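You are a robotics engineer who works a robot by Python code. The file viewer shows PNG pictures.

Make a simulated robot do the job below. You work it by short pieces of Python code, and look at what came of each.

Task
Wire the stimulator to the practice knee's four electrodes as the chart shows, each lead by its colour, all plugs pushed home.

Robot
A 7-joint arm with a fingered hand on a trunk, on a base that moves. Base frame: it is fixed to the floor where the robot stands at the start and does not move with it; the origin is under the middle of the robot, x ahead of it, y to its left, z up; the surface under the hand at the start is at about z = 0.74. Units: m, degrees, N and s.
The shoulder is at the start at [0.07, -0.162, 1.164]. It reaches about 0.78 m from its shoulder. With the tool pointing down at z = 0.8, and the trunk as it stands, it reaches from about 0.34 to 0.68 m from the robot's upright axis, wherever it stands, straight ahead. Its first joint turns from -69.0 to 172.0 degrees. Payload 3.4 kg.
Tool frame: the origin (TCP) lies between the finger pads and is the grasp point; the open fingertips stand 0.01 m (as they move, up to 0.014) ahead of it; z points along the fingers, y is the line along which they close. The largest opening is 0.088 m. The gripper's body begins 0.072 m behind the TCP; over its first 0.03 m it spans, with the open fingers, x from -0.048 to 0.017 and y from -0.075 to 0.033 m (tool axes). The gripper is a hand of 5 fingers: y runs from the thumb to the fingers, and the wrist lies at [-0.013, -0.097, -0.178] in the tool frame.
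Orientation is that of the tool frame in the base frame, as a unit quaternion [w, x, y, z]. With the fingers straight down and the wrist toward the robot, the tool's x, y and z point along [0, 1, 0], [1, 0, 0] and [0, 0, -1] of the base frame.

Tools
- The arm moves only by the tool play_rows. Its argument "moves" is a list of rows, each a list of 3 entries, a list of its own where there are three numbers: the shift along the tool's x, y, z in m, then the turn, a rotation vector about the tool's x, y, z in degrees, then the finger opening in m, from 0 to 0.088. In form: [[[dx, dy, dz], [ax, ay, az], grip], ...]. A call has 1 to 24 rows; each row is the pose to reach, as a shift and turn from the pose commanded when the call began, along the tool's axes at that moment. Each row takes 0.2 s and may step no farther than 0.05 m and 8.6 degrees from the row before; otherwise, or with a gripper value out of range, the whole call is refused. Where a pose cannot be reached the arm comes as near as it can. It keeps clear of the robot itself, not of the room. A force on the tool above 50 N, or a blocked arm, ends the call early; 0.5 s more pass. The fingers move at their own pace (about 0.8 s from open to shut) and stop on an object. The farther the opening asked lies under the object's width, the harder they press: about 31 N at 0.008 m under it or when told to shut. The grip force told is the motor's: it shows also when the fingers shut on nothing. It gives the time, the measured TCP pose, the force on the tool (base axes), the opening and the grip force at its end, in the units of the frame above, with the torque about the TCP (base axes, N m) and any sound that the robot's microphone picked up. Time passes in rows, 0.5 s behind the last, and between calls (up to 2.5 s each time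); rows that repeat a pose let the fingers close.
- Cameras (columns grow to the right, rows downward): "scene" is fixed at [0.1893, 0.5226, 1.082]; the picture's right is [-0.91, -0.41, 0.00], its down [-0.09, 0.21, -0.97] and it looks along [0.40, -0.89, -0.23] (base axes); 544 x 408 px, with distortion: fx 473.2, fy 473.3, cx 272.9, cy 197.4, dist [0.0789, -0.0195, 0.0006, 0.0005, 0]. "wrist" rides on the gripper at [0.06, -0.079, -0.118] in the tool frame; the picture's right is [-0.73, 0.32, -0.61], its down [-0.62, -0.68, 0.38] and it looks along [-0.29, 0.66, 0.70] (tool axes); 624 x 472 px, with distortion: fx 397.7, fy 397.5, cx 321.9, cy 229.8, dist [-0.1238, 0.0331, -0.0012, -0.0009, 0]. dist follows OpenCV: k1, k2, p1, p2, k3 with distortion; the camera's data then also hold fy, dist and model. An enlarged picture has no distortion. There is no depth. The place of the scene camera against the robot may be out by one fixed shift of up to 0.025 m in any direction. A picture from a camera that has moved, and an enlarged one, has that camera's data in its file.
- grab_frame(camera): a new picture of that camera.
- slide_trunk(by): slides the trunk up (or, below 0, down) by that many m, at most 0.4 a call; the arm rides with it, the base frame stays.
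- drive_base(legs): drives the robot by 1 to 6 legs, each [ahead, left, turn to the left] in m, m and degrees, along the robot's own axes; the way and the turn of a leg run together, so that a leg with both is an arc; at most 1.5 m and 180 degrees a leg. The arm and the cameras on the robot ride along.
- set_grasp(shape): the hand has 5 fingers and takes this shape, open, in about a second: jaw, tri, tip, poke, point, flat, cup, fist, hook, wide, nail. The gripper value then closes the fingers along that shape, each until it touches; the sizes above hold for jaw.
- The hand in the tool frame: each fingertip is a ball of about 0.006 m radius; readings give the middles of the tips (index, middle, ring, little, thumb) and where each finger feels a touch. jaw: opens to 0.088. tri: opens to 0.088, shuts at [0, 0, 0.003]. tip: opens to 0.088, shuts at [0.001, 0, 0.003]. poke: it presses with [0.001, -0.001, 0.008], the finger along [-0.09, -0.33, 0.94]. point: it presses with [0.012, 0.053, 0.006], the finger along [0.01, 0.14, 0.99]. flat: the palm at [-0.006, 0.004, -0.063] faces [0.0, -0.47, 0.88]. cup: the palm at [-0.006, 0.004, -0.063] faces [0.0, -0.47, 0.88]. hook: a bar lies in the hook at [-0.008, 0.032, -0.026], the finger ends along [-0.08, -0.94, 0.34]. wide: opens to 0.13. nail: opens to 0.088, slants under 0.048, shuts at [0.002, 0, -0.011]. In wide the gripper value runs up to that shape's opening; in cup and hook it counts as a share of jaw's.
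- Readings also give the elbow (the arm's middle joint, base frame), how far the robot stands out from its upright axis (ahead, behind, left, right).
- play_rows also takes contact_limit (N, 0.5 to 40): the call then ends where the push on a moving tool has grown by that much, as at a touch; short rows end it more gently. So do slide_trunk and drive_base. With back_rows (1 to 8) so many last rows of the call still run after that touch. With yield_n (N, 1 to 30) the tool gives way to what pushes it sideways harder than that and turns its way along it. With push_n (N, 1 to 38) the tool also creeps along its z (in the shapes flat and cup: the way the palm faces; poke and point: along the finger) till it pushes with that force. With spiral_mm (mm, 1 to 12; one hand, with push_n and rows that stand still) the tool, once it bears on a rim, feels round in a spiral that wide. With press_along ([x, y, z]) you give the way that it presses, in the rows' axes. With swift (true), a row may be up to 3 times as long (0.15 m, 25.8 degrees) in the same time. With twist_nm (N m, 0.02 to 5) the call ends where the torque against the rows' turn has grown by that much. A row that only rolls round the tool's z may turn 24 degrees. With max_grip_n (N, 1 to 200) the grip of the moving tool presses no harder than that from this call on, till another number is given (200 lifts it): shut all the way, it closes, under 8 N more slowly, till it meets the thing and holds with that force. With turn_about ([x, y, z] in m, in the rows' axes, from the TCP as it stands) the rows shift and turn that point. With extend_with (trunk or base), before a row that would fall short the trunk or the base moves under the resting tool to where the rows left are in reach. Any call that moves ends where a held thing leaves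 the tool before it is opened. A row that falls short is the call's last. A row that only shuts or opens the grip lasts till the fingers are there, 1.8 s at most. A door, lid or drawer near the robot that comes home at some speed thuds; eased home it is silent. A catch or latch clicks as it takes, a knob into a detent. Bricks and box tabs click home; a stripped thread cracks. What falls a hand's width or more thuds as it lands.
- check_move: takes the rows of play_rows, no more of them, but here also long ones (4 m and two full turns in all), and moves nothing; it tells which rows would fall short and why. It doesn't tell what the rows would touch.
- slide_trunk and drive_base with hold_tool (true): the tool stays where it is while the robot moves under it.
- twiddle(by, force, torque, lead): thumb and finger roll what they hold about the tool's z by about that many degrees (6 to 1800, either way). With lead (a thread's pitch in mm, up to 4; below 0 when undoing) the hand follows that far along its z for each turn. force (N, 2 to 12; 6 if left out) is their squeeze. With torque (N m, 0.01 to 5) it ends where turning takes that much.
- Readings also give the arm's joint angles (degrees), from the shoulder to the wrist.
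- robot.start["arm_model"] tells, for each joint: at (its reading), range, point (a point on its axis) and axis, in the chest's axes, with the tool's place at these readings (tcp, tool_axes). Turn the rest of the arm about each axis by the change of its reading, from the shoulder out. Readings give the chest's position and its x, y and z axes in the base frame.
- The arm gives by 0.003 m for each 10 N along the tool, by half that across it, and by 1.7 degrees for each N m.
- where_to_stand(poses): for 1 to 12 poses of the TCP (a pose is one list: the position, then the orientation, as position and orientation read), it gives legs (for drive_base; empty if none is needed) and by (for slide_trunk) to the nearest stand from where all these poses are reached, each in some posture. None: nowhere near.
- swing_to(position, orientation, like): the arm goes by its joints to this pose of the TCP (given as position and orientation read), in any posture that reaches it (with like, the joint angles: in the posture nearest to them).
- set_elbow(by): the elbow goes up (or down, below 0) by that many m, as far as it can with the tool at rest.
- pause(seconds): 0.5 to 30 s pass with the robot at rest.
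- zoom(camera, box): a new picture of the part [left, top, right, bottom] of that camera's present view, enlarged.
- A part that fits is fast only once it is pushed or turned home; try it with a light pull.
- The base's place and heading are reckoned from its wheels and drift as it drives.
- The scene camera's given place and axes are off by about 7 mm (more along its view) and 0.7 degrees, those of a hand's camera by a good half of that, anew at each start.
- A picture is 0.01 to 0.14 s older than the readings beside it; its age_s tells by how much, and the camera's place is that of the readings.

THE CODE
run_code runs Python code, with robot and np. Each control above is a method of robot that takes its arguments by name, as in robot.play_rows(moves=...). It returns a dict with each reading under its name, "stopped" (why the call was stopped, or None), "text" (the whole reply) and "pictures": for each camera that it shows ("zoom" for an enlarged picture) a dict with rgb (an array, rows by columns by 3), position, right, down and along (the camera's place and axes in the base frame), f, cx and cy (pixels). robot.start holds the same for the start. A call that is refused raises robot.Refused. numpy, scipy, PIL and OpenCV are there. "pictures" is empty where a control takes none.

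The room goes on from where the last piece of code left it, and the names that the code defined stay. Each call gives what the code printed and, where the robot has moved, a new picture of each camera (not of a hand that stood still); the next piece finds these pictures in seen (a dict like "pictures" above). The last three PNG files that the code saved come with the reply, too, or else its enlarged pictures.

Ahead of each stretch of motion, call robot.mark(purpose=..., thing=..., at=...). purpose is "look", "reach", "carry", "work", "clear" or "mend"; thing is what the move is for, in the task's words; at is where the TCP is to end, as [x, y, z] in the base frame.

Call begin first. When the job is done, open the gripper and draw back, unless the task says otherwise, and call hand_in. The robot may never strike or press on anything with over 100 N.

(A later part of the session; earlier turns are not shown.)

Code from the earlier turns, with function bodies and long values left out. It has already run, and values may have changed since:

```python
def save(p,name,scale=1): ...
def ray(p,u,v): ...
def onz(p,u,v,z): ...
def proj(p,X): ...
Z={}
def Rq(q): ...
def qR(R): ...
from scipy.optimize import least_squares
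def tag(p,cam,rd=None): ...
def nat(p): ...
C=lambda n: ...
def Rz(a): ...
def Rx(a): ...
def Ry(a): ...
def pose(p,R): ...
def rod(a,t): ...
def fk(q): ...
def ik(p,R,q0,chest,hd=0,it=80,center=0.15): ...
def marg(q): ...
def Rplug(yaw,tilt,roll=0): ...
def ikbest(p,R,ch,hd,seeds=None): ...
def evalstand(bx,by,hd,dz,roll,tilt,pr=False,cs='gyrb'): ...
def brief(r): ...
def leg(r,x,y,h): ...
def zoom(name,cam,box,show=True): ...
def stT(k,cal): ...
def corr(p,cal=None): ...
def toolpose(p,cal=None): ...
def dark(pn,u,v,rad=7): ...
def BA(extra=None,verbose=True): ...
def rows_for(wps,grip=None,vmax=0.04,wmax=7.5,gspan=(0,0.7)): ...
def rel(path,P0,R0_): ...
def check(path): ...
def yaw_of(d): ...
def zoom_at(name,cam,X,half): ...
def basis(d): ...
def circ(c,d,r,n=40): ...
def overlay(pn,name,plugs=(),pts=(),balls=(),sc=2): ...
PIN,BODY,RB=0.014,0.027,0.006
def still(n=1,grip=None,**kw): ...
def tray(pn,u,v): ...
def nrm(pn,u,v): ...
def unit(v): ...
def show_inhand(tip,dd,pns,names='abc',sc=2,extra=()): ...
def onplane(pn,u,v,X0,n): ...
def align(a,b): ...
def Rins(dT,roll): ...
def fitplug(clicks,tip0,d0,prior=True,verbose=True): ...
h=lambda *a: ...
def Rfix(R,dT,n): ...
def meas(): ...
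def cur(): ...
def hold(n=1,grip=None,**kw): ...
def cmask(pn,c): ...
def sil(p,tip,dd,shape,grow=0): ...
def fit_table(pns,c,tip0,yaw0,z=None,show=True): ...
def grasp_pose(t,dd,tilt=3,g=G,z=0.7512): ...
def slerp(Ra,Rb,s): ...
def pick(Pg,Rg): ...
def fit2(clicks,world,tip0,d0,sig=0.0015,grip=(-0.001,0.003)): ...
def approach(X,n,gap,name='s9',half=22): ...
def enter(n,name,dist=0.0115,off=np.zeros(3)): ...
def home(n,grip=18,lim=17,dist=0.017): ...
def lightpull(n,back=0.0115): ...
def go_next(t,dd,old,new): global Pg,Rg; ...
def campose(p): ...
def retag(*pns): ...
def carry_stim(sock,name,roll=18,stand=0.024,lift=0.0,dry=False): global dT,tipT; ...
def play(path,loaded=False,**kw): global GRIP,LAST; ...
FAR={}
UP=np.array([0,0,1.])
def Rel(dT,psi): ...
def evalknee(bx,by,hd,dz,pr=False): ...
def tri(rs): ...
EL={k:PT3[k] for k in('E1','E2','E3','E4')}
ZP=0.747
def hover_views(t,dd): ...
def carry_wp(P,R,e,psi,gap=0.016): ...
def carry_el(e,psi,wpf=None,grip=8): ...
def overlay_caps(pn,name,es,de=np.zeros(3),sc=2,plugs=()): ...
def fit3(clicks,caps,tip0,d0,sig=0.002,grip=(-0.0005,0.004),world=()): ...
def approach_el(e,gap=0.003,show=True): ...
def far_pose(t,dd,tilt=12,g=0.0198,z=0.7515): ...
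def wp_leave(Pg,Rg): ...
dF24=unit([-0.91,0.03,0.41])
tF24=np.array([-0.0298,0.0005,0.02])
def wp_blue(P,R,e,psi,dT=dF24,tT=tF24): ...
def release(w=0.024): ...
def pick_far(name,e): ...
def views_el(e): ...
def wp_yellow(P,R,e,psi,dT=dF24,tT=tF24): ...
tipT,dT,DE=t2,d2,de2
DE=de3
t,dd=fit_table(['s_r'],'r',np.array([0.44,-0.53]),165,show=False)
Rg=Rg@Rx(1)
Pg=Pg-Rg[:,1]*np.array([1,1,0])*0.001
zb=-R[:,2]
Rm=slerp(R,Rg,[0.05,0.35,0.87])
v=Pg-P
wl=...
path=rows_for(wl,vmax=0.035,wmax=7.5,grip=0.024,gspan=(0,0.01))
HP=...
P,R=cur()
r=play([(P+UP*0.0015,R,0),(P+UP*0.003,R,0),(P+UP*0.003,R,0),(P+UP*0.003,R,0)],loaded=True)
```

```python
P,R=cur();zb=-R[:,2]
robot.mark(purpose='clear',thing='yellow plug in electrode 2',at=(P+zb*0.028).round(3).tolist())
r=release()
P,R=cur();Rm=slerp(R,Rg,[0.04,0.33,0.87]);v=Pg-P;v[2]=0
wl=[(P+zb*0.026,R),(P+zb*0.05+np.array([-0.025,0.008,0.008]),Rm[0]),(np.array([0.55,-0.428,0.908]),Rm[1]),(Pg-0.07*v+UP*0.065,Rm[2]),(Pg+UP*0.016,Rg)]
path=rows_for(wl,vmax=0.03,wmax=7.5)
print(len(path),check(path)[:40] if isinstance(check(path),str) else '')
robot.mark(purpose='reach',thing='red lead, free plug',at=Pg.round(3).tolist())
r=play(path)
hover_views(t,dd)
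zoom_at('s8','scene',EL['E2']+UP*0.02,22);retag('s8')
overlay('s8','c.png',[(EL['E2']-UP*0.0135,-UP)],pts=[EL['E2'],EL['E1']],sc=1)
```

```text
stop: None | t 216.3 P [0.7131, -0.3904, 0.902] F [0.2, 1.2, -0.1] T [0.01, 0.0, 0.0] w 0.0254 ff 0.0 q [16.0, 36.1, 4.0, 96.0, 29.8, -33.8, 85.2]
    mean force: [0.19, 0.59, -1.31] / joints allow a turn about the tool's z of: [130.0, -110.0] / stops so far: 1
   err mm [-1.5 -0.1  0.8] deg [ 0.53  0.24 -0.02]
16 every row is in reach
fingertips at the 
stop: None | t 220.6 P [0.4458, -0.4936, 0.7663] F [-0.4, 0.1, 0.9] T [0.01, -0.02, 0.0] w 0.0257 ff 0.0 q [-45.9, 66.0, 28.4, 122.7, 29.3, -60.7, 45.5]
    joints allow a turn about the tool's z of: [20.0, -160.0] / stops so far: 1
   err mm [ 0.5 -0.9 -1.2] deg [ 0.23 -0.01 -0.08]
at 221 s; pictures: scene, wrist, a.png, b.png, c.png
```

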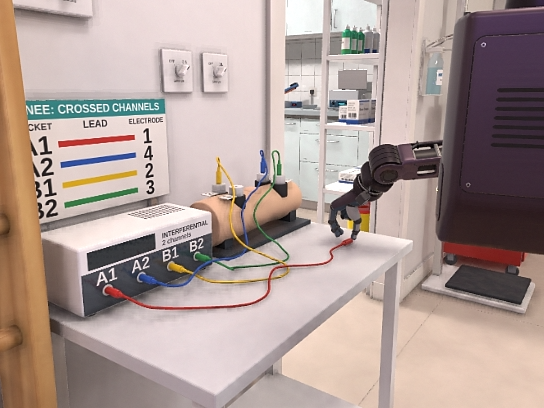

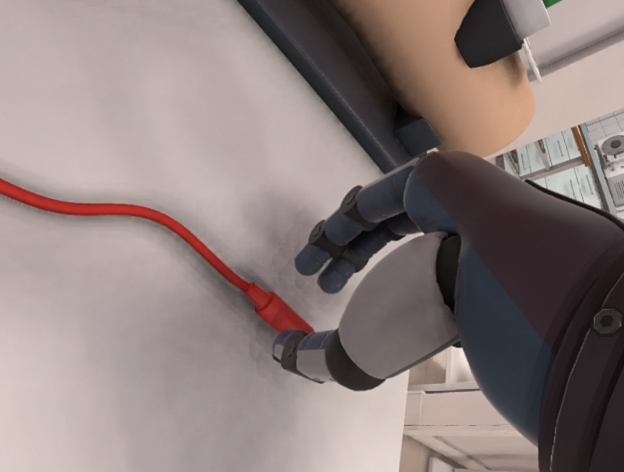

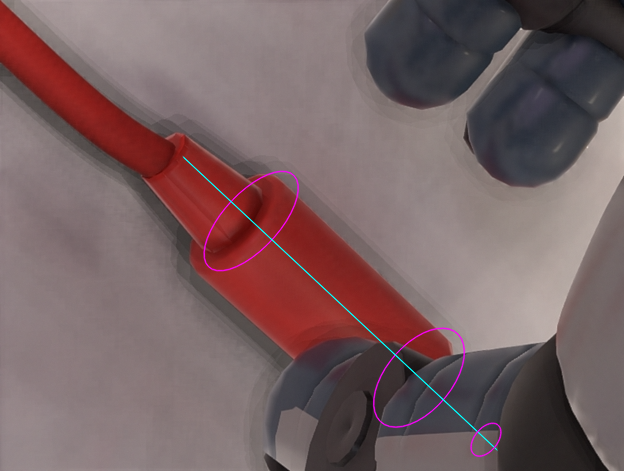

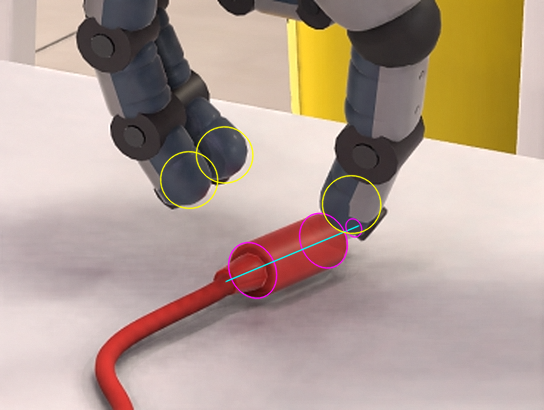

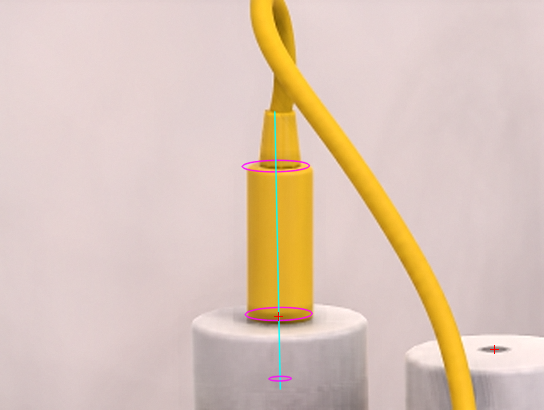

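```python
tw,dw=fit_table(['w_h'],'r',t[:2],162,show=False)
P,R=cur()
print('delta tool',R.T@(tw-t)*1000)
Pw,Rw=far_pose(tw,dw);print(R.T@(Pw-Pg)*1000)
# click fit with both cameras
cl=[('w_h',0.0508,166,157),('w_h',0.0412,238,221),('w_h','e',290,188),('w_h','e',440,335),('w_h','e',205,279),('w_h','e',285,350)]
def f(x):
    tt=np.array([x[0],x[1],ZP+x[3]]);d=Rz(x[2])@np.array([0,1.,0]);r=[]
    for pn,k,u,v in cl:
        o,e=ray(corr(Z[pn]),u,v)
        if k=='e': r.append((abs((tt-o)@unit(np.cross(e,d)))-(RB-0.0001))/0.0002)
        else:
            w=np.cross(tt-d*k-o,e);p,q=basis(e);r+=[w@p/0.0002,w@q/0.0002]
    return r+[x[3]/0.001]
s=least_squares(f,[t[0],t[1],162,0],x_scale=[.001,.001,1,.001]);print(s.x,np.round(s.fun,1))
tc=np.array([s.x[0],s.x[1],ZP]);dc=Rz(s.x[2])@np.array([0,1.,0])
print(R.T@(far_pose(tc,dc)[0]-Pg)*1000)
overlay('w_h','a.png',[(tw,dw),(tc+UP*s.x[3],dc)],sc=2)
```

```text
r tip [ 0.4371 -0.5207  0.747 ] yaw 164.7 score -3.68
delta tool [ 5.1617 -0.0168 -1.0841]
[ 5.1337 -0.5044 -1.0955]
[  0.4342  -0.5234 161.7436   0.0004] [-0.6 -1.4  0.9  1.4 -0.  -0.2  0.3 -0.4  0.4]
[ 1.8217 -0.6549 -0.4056]
at 221 s; pictures: a.png
```

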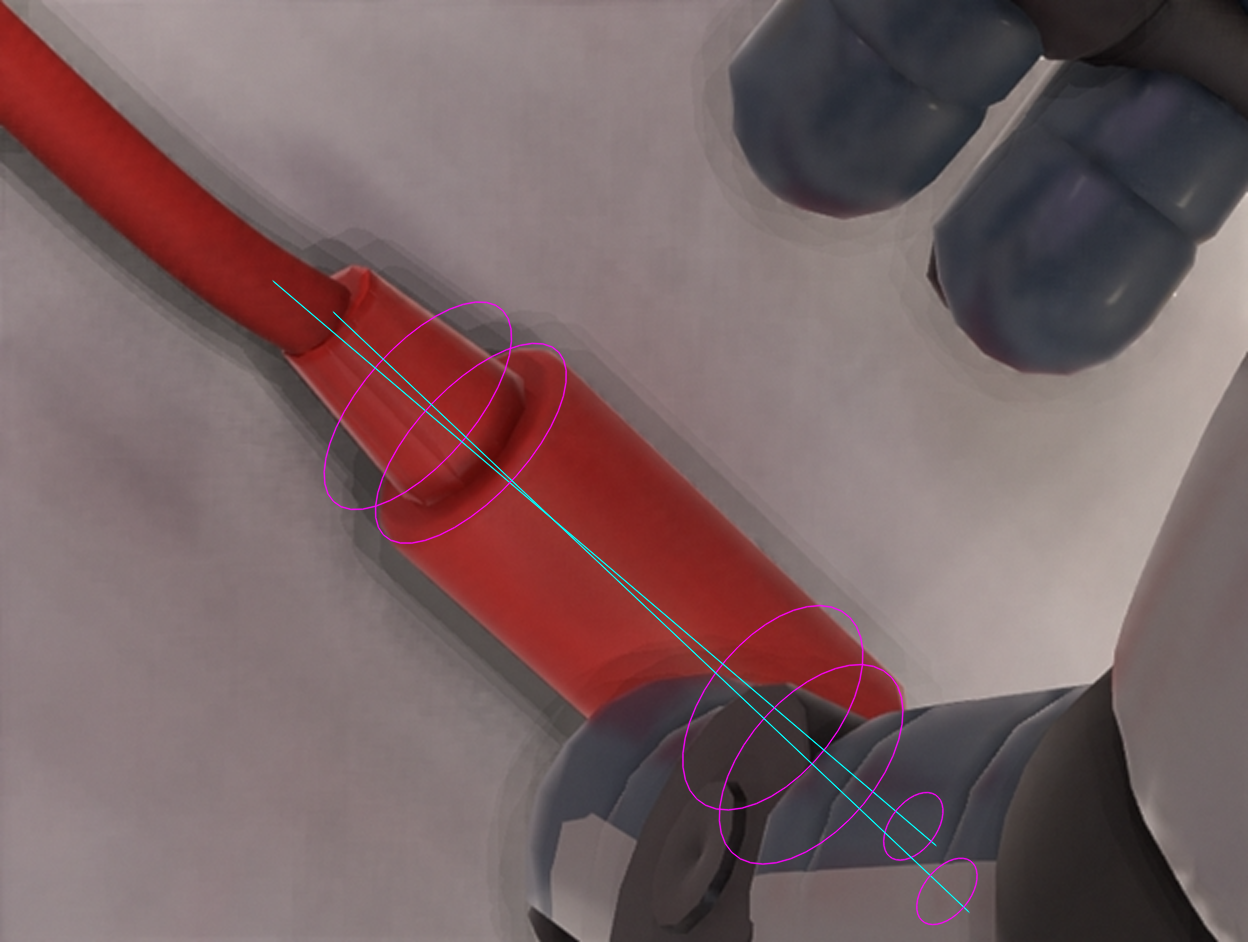

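```python
Pg=Pg+(Rg@np.array([0.0014,-0.0006,0]))*np.array([1,1,0])
robot.mark(purpose='reach',thing='red lead, free plug',at=Pg.round(3).tolist())
pick_far('red plug to electrode 1','E1')
show_inhand(tF24,dF24,['w_h','s_h'])
```

```text
stop: None | t 221.8 P [0.4433, -0.4912, 0.7536] F [0.1, -0.1, 0.2] T [0.01, 0.02, 0.0] w 0.0196 ff 0.0 q [-44.4, 65.3, 24.8, 121.6, 26.7, -59.3, 46.7]
    joints allow a turn about the tool's z of: [20.0, -140.0] / stops so far: 1
   err mm [-1.8  0.1  1.1] deg [ 0.23 -0.01 -0.08]
stop: None | t 223.2 P [0.4443, -0.4907, 0.7523] F [0.5, 0.8, 2.7] T [0.01, -0.07, 0.0] w 0.0231 ff 0.1 q [-44.1, 65.4, 24.3, 121.2, 26.6, -58.9, 46.7]
    mean force: [-0.23, 0.9, 3.04] / touch: [[0.0108, 0.0155, 0.01], -, -, -, -] / joints allow a turn about the tool's z of: [20.0, -140.0] / stops so far: 1
   err mm [-0.1  0.5 -0.7] deg [ 0.29 -0.03 -0.05]
stop: None | t 224.7 P [0.4446, -0.4907, 0.7528] F [0.5, 0.5, 3.1] T [0.0, -0.06, 0.01] w 0.007 ff 5.3 q [-44.1, 65.3, 24.4, 121.3, 26.5, -58.9, 46.7]
    mean force: [0.78, 0.06, 3.92] / touch: [[0.0085, 0.0079, 0.0071], [-0.0072, 0.0048, 0.0054], -, -, [0.0001, -0.0069, 0.0034]] / joints allow a turn about the tool's z of: [20.0, -140.0] / stops so far: 1
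   err mm [0.3 0.  0.5] deg [-0.03 -0.17 -0.08]
[[0.0065, 0.0094, 0.0032], [-0.0069, 0.0071, 0.0027], [-0.0208, -0.0068, -0.0498], [-0.0302, -0.007, -0.0552], [-0.0001, -0.0121, 0.0033]]
stop: None | t 225.9 P [0.4466, -0.4862, 0.7682] F [-0.3, -0.1, -0.5] T [-0.03, -0.01, 0.02] w 0.0061 ff 5.0 q [-44.6, 66.0, 27.2, 123.7, 28.7, -62.1, 46.3]
    touch: [[0.007, 0.005, 0.003], [-0.0071, 0.0037, 0.0061], -, -, [-0.0003, -0.0072, 0.0035]] / joints allow a turn about the tool's z of: [20.0, -170.0] / stops so far: 1
   err mm [-2.  -0.5 -2.6] deg [-0.03  0.26  0.07]
[[0.0069, 0.0102, 0.0039], [-0.0069, 0.0071, 0.0027], [-0.0212, -0.0049, -0.0545], [-0.0311, -0.0048, -0.0583], [0.0009, -0.0108, 0.0025]]
at 226 s; pictures: scene, wrist, a.png, b.png
```

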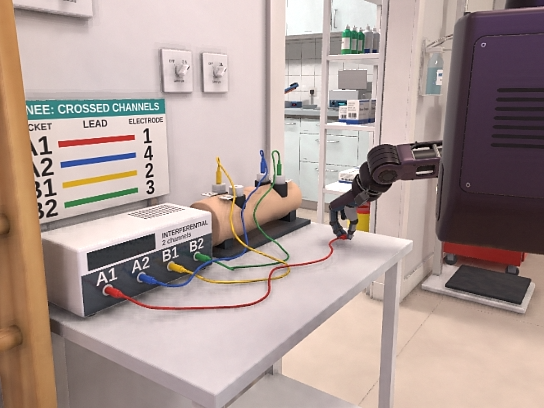

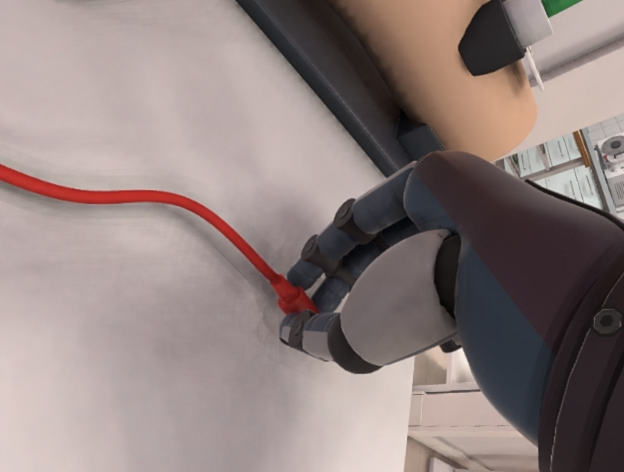

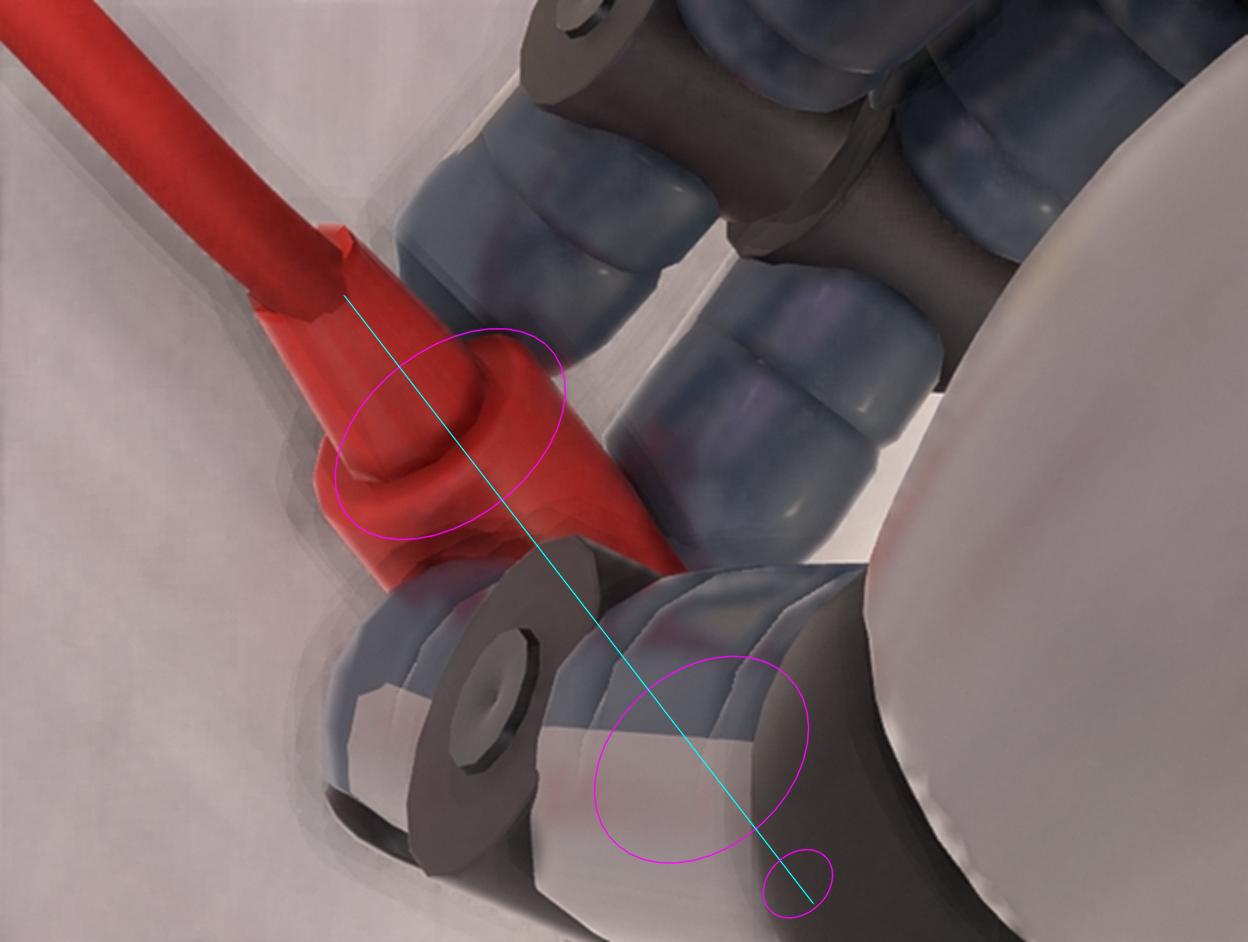

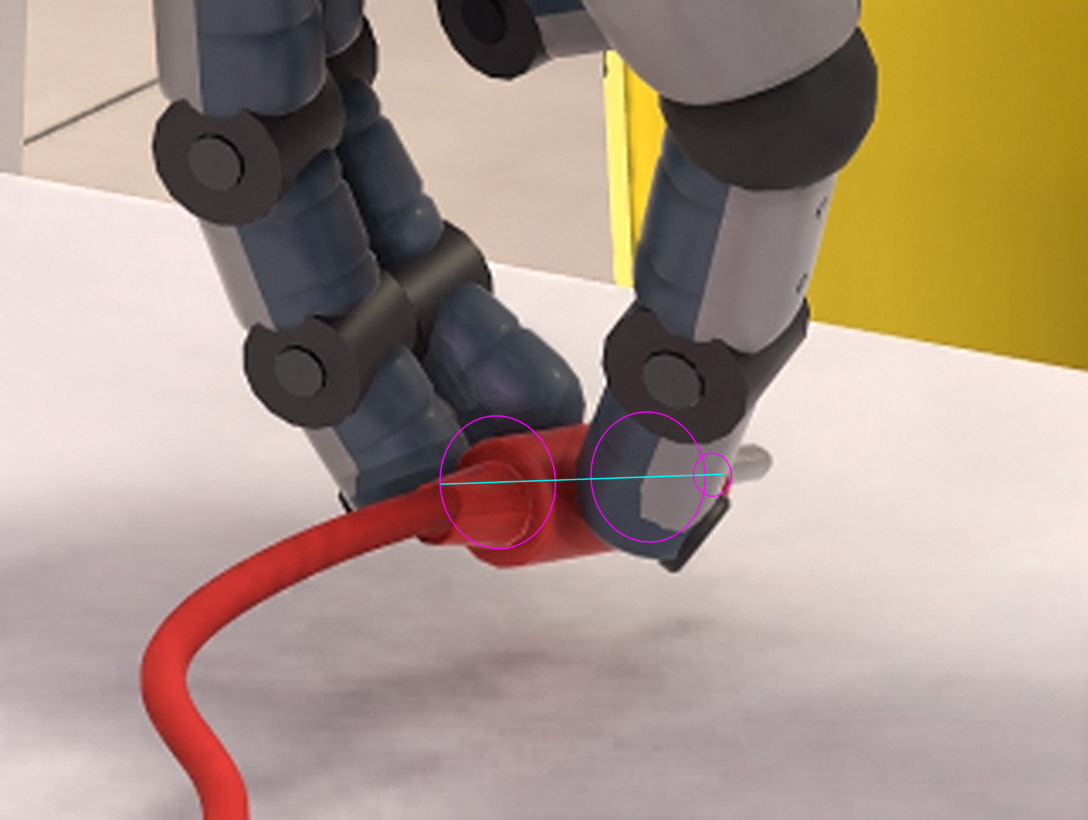

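```python
zoom('s_k','scene',[190,140,300,250]);retag('s_k')
m=cmask('s_k','y');ps=corr(Z['s_k']);vv,uu=np.nonzero(m>0.5)
rs=[ray(ps,u,v) for u,v in zip(uu[::7],vv[::7])]
for (u,v) in [(100/2,25/2*1.0),(10/2,20/2+8),(5/2,735/2),(130/2,930/2)]:
    o,e=ray(corr(Z['w8']),u,v);best=None
    for o2,e2 in rs:
        n=np.cross(e,e2);dist=abs((o2-o)@unit(n));s=np.cross(o2-o,e2)@n/(n@n)
        X=o+e*s
        if 0.05<s<0.3 and (best is None or dist<best[0]): best=(dist,X)
    print(best)
P,R=cur()
tR,dR=tipT.copy(),dT.copy()
Ri=Rel(dR,40);Pi=EL['E1']+UP*0.016-Ri@tR-DE;Rm=slerp(R,Ri,[0.3,0.85])
wr=[(np.r_[P[:2]+[0.03,0.04],0.86],Rm[0]),(np.array([0.565,-0.39,0.94]),Rm[1]),(Pi+np.array([-0.035,0.004,0.012]),Ri),(Pi,Ri)]
path=rows_for(wr,vmax=0.028,wmax=6.5);print(len(path),Pi);print(check(path))
print(tR,dR)
```

```text
(np.float64(0.0003277249674981895), array([ 0.7157, -0.3829,  0.9399]))
(np.float64(0.0035025970240735935), array([ 0.7143, -0.3786,  0.9436]))
(np.float64(9.600510349941265e-05), array([ 0.6973, -0.3536,  0.9195]))
(np.float64(2.7686174100545357e-05), array([ 0.6924, -0.3515,  0.908 ]))
17 [ 0.6606 -0.3857  0.9305]
every row is in reach
fingertips at the last pose, as now bent (base frame): [[0.671, -0.391, 0.933], [0.666, -0.392, 0.92], [0.609, -0.41, 0.926], [0.603, -0.414, 0.918], [0.658, -0.375, 0.926]]
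[-0.0288 -0.0028  0.0181] [-0.9375 -0.0426  0.3454]
at 226 s; pictures: scene, wrist, 504_zoom.png
```

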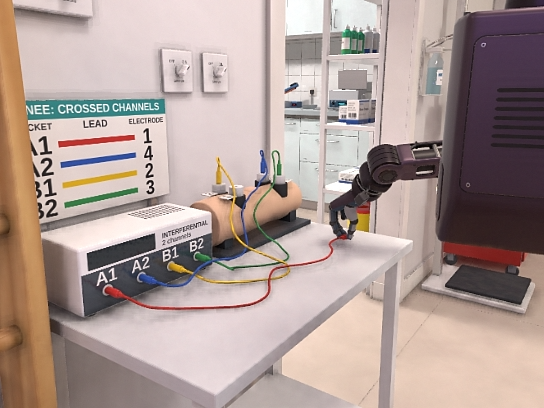

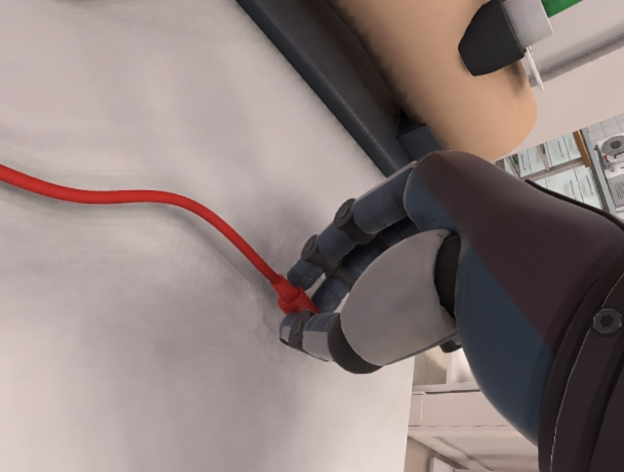

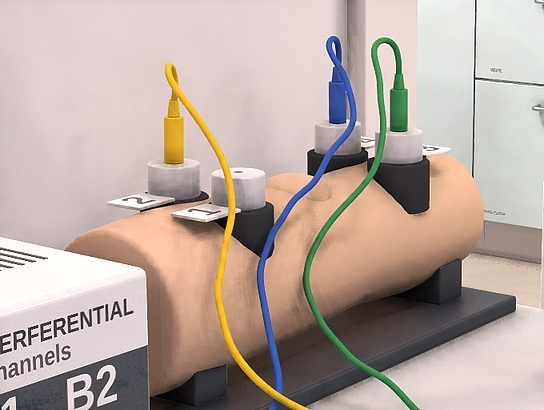

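```python
P,R=cur()
Pi=Pi+UP*0.001
wr=[(np.r_[P[:2]+[0.03,0.04],0.86],Rm[0]),(np.array([0.565,-0.39,0.94]),Rm[1]),(Pi+np.array([-0.035,0.003,0.012]),Ri),(Pi,Ri)]
robot.mark(purpose='carry',thing='red plug to electrode 1',at=Pi.round(3).tolist())
r=play(rows_for(wr,vmax=0.026,wmax=6.2),max_grip_n=7)
print(r['fingertips'])
views_el('E1')
```

```text
stop: None | t 230.0 P [0.6634, -0.3858, 0.9288] F [-0.3, 1.1, 0.3] T [-0.03, 0.02, 0.01] w 0.0062 ff 7.1 q [9.5, 38.3, 8.8, 114.1, 20.3, -51.4, 95.5]
    touch: [[0.0072, 0.0065, 0.0034], [-0.0063, 0.0041, 0.0049], -, -, [0.0003, -0.0051, 0.0033]] / joints allow a turn about the tool's z of: [110.0, -340.0] / stops so far: 1
   err mm [ 2.8 -0.1 -2.7] deg [-0.22  0.14  0.31]
[[0.0072, 0.0087, 0.0039], [-0.0071, 0.0065, 0.0038], [-0.0215, -0.0046, -0.055], [-0.0311, -0.0049, -0.0594], [-0.0002, -0.0107, 0.0021]]
at 230 s; pictures: scene, wrist, a.png, b.png, c.png
```

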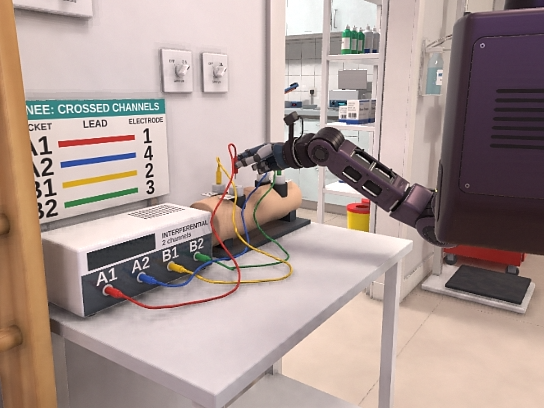

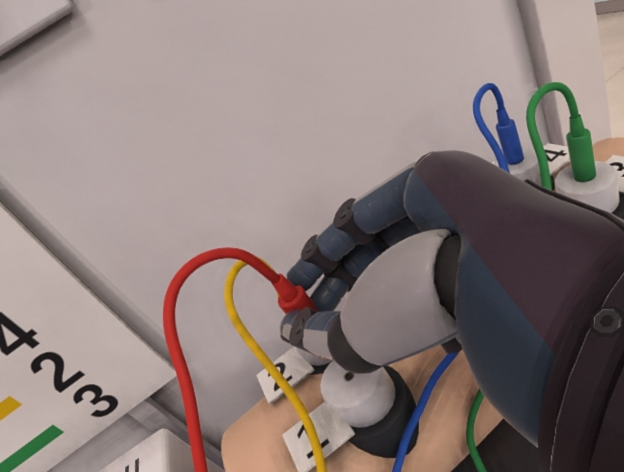

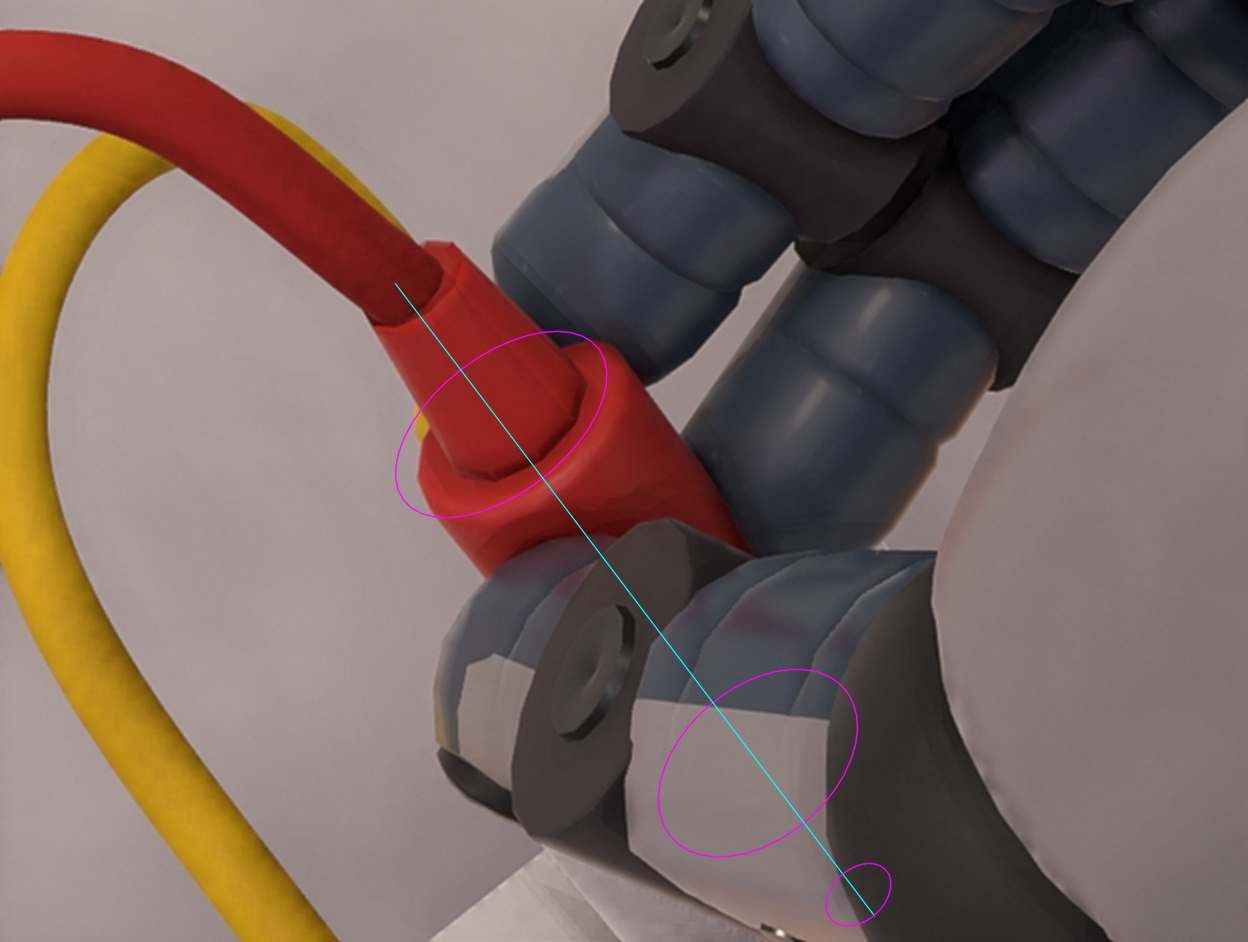

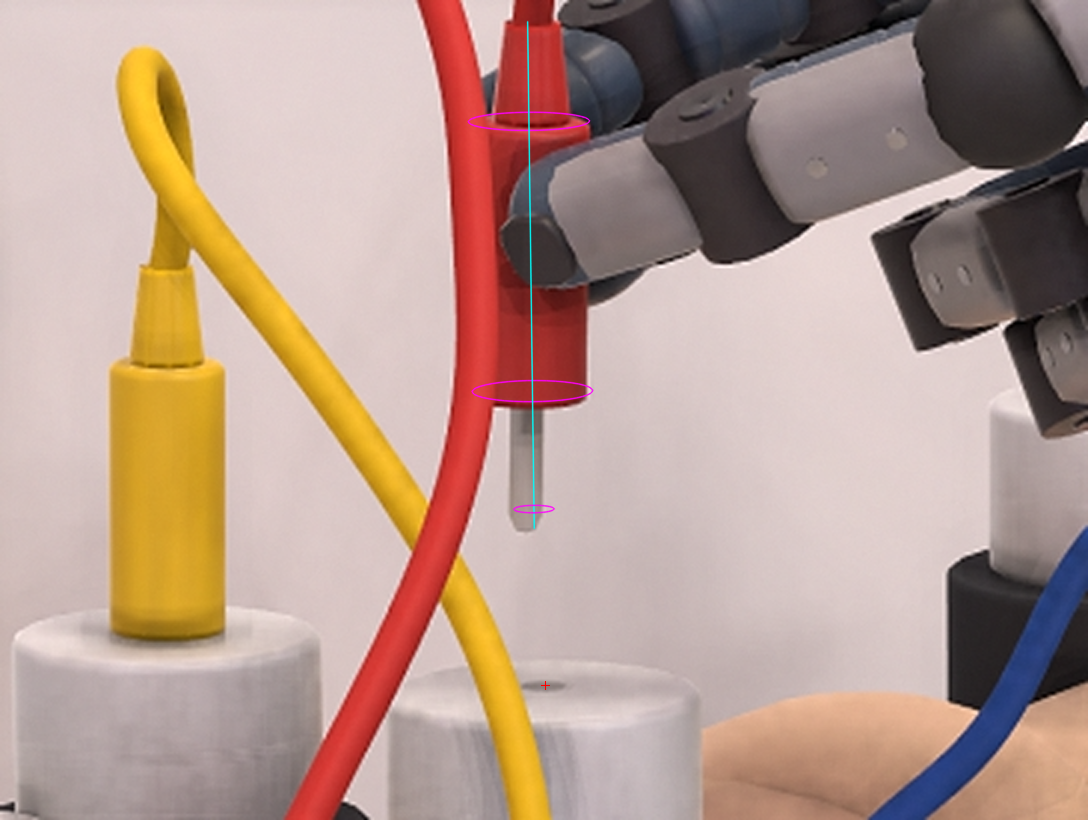

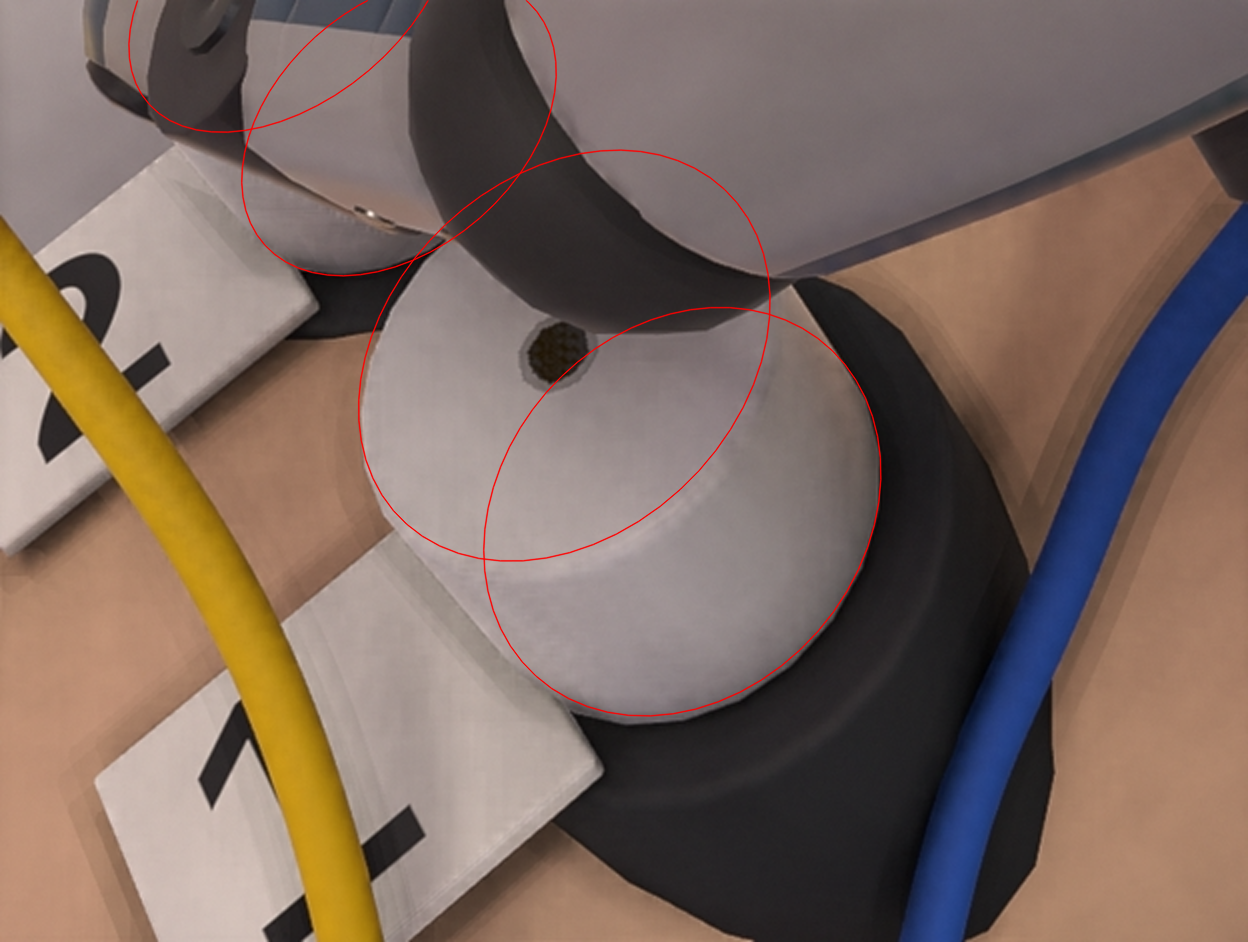

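```python
cl=h(('s8',0,525,529),('s8',0.0508,533,22),('s8','e',590,135),('s8','e',588,385),('s8','p',510,470),('s8','p',544,470),
     ('w8',0.0508,412,284),('w8',0.0412,522,428),('w8','e',630,367),('w8','e',740,532),('w8','e',432,508),('w8','e',478,568))
caps=h(('w8c',('E1','top'),362,400),('w8c',('E1','top'),392,308),('w8c',('E1','side'),440,585),('w8c',('E1','side'),510,660),('w8c',('E1','side'),815,320),('w8c',('E1','bot'),880,480),('w8c',('E1','bot'),640,723),('w8c',('E1','bot'),795,660),('w8c',('E2','bot'),345,276))
t2,d2,de2=fit3(cl,caps,tipT,dT,grip=(-0.0013,0.006),world=[('w8c',559/2-.25,354/2-.25,EL['E1'],0.0003)])
P,R=cur()
print('e',(P+de2+R@t2-EL['E1'])*1000, R@d2, 'axis',t2-d2*(t2[0]/d2[0]),t2[0]/d2[0],'lean',np.degrees(np.arcsin(d2[2])))
overlay('s8','b.png',[(P+de2+R@t2,R@d2)],pts=[EL['E1']],sc=2)
overlay('w8','a.png',[(P+R@t2,R@d2)])
```

```text
tip [-0.0291 -0.0022  0.0189] dir [-0.9283 -0.0387  0.3697] offset [ 0.0007  0.0016 -0.0017  0.0001] res [ 0.5 -0.4  0.1  1.1 -0.4  0.1 -0.6 -0.8  1.9  0.7 -1.6 -1.8  0.8 -0.1
 -0.3 -0.4  0.3  0.4  0.9  0.2  0.5 -0.3 -0.4 -0.5 -1.2 -0.2 -0.3  0.4
  0.9 -0.  -0.1  0.2  0.4  0.8 -0.9] sd [0.3 0.6 0.6 0.8 0.4 0.6 0.2 0.5 0.2]
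e [ 2.3117 -0.784  15.7252] [ 0.0235  0.0081 -0.9997] axis [ 0.     -0.001   0.0073] 0.031308996341722226 lean 21.699012951463533
at 230 s; pictures: b.png, a.png
```

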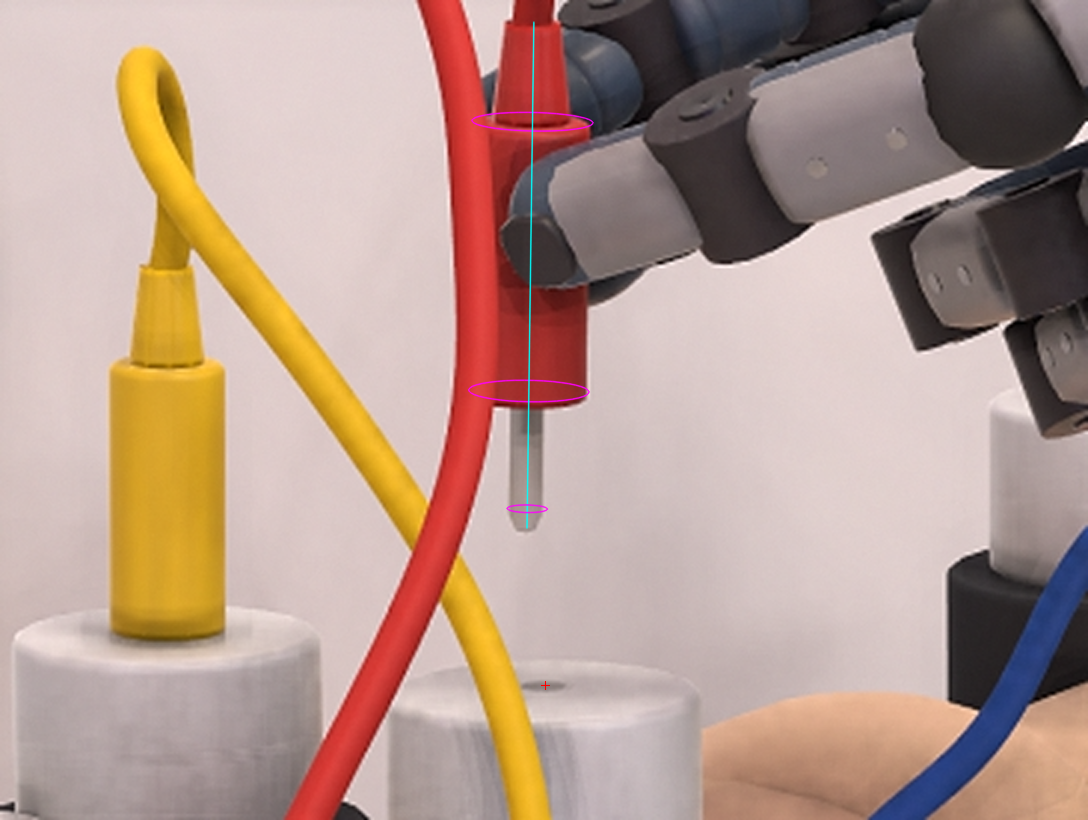

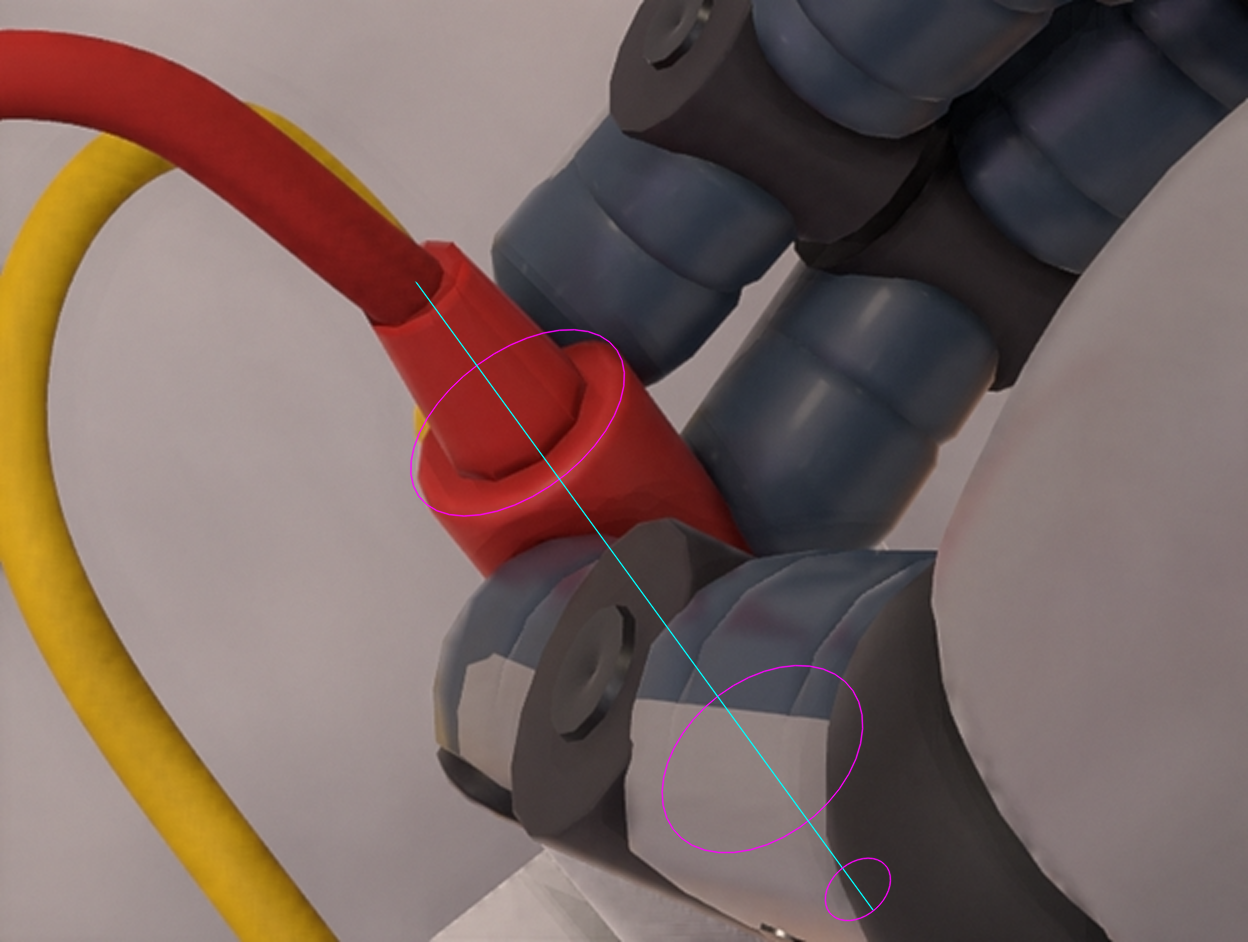

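```python
tipT,dT,DE=t2,d2,de2
r=approach_el('E1',gap=0.002)
```

```text
stop: None | t 231.1 P [0.6606, -0.3836, 0.9141] F [-0.2, 0.4, -0.2] T [-0.03, 0.0, -0.01] w 0.0062 ff 7.6 q [8.6, 37.7, 8.4, 113.6, 19.5, -51.1, 94.9]
    touch: [[0.0063, 0.0065, 0.003], [-0.0056, 0.0041, 0.0049], -, -, [0.0, -0.0064, 0.0035]] / joints allow a turn about the tool's z of: [110.0, -340.0] / stops so far: 1
   err mm [ 0.4  1.1 -2.7] deg [-0.1   0.23 -0.01]
[[0.0072, 0.0087, 0.0039], [-0.0071, 0.0065, 0.0038], [-0.0215, -0.0046, -0.055], [-0.0311, -0.0049, -0.0594], [-0.0002, -0.0107, 0.0021]]
at 231 s; pictures: scene, wrist, b.png, a.png
```

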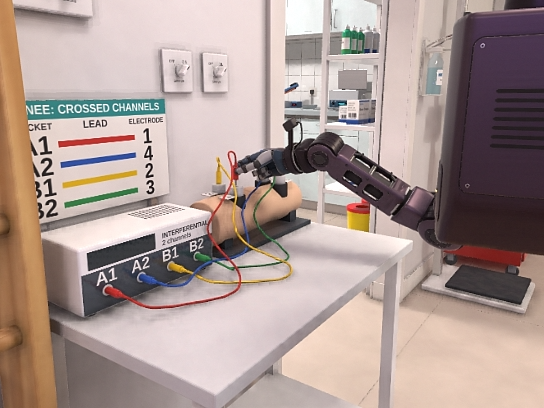

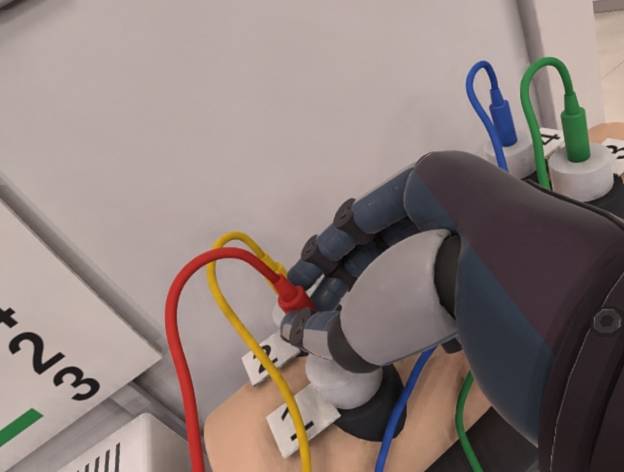

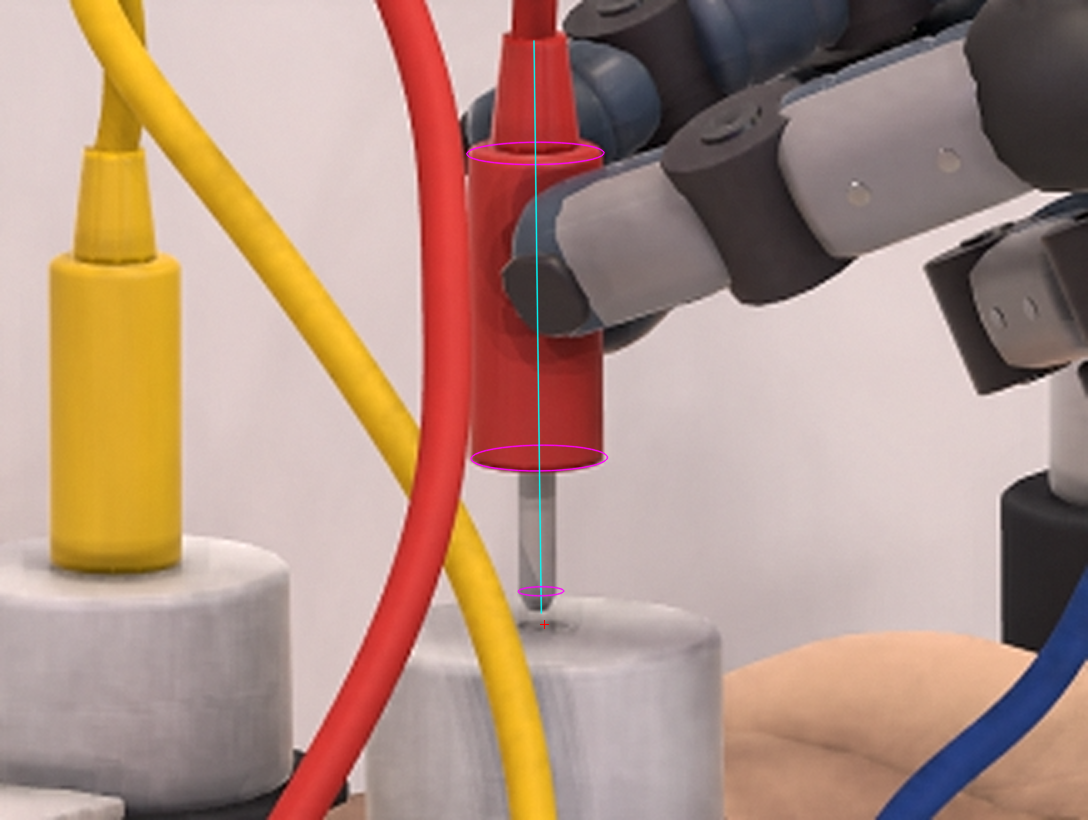

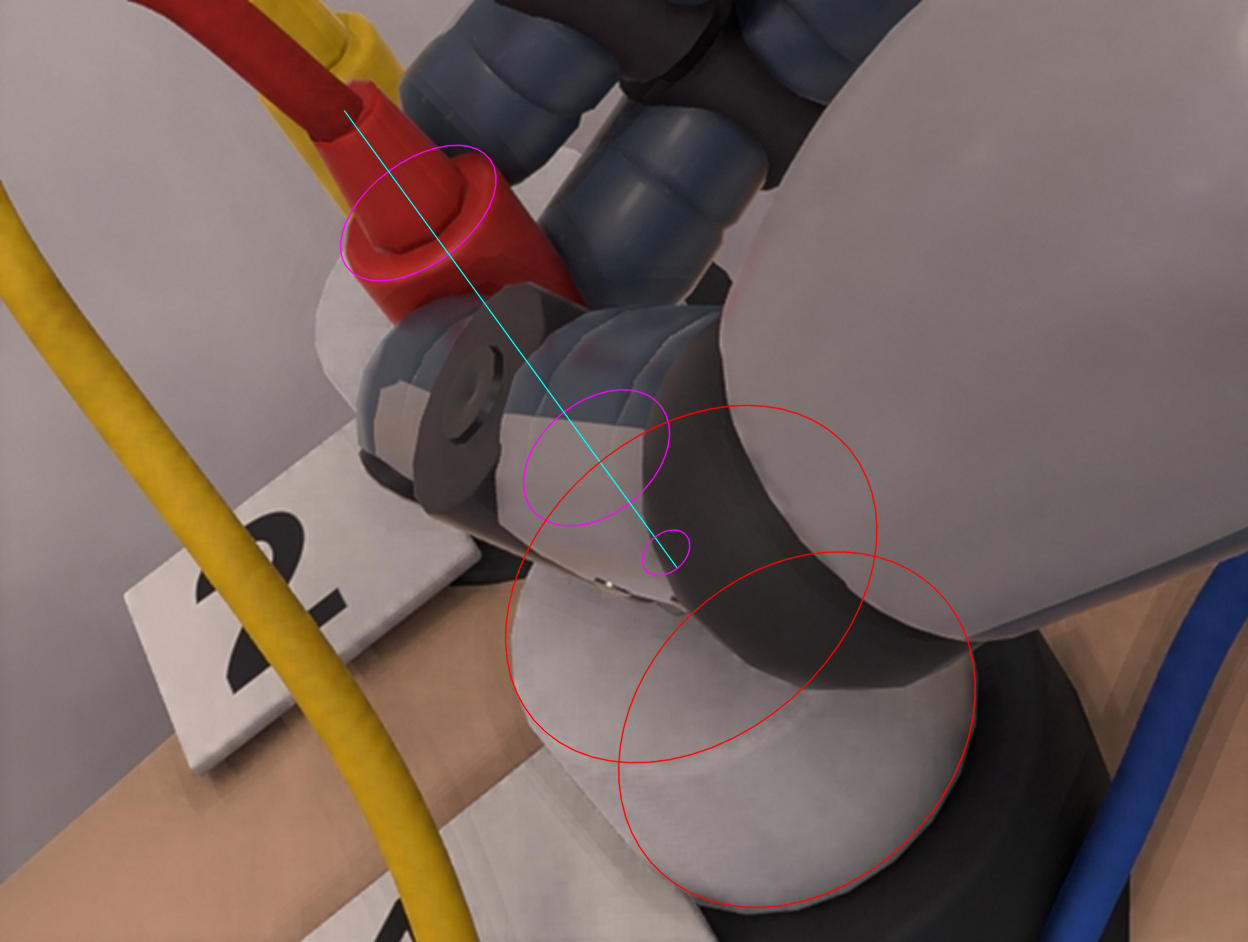

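```python
cl=h(('s8',0,537,609),('s8',0.0508,535,36),('s8','e',468,200),('s8','e',472,440),('s8','e',604,440),
     ('w8',0.0508,341,112),('w8',0.0412,421,217),('w8','e',510,186),('w8','e',578,292),('w8','e',355,273),('w8','e',385,312))
caps=h(('w8',('E1','top'),511,650),('w8',('E1','top'),525,585),('w8',('E1','side'),570,783),('w8',('E1','side'),640,858),('w8',('E1','bot'),975,710),('w8',('E1','bot'),760,913),('w8',('E1','bot'),900,855))
t2,d2,de2=fit3(cl,caps,tipT,dT,grip=(-0.0012,0.0065),world=[('s8',544/2-.25,625/2-.25,EL['E1'])])
P,R=cur();e=P+de2+R@t2-EL['E1'];print('e',e*1000,R@d2)
if np.linalg.norm(e[:2])<0.0013:
    tipT,dT,DE=t2,d2,de2
    r=enter(-UP,'red plug into electrode 1',dist=e[2]+0.0100,off=-e*np.array([1,1,0]))
    zoom_at('s8','scene',EL['E1']+UP*0.02,22);retag('s8');P,R=cur()
    overlay('s8','b.png',[(P+DE+R@tipT,R@dT)],pts=[EL['E1']],sc=2)
```

```text
tip [-0.0296 -0.0018  0.0201] dir [-0.9273 -0.0458  0.3714] offset [ 0.      0.0011 -0.0002  0.    ] res [ 0.9 -1.  -0.4  0.1 -0.  -0.3 -0.3  2.8  1.  -1.1 -1.6  1.3  0.  -0.3
 -0.5 -0.3 -0.3  0.9 -0.3  0.5 -0.5  0.1 -0.6 -1.4  1.1  1.2 -0.  -0.
  0.1  0.   0.6 -0.1] sd [0.3 0.6 0.4 0.8 0.5 0.4 0.3 0.4 0.2]
e [ 0.3963 -0.0279  1.6187] [-0.0033  0.0065 -1.    ]
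stop: None | t 232.9 P [0.6594, -0.3848, 0.9052] F [-1.0, -1.0, 3.7] T [0.03, 0.0, -0.01] w 0.0052 ff 7.1 q [7.2, 36.9, 8.7, 112.9, 19.0, -49.1, 94.5]
    touch: [[0.0076, 0.005, 0.0024], [-0.0051, 0.0041, 0.0069], -, -, [0.0016, -0.0077, 0.0037]] / joints allow a turn about the tool's z of: [110.0, -340.0] / stops so far: 1
   err mm [-0.5 -0.5  0.9] deg [ 0.09 -0.07  0.05]
at 233 s; pictures: scene, wrist, b.png
```

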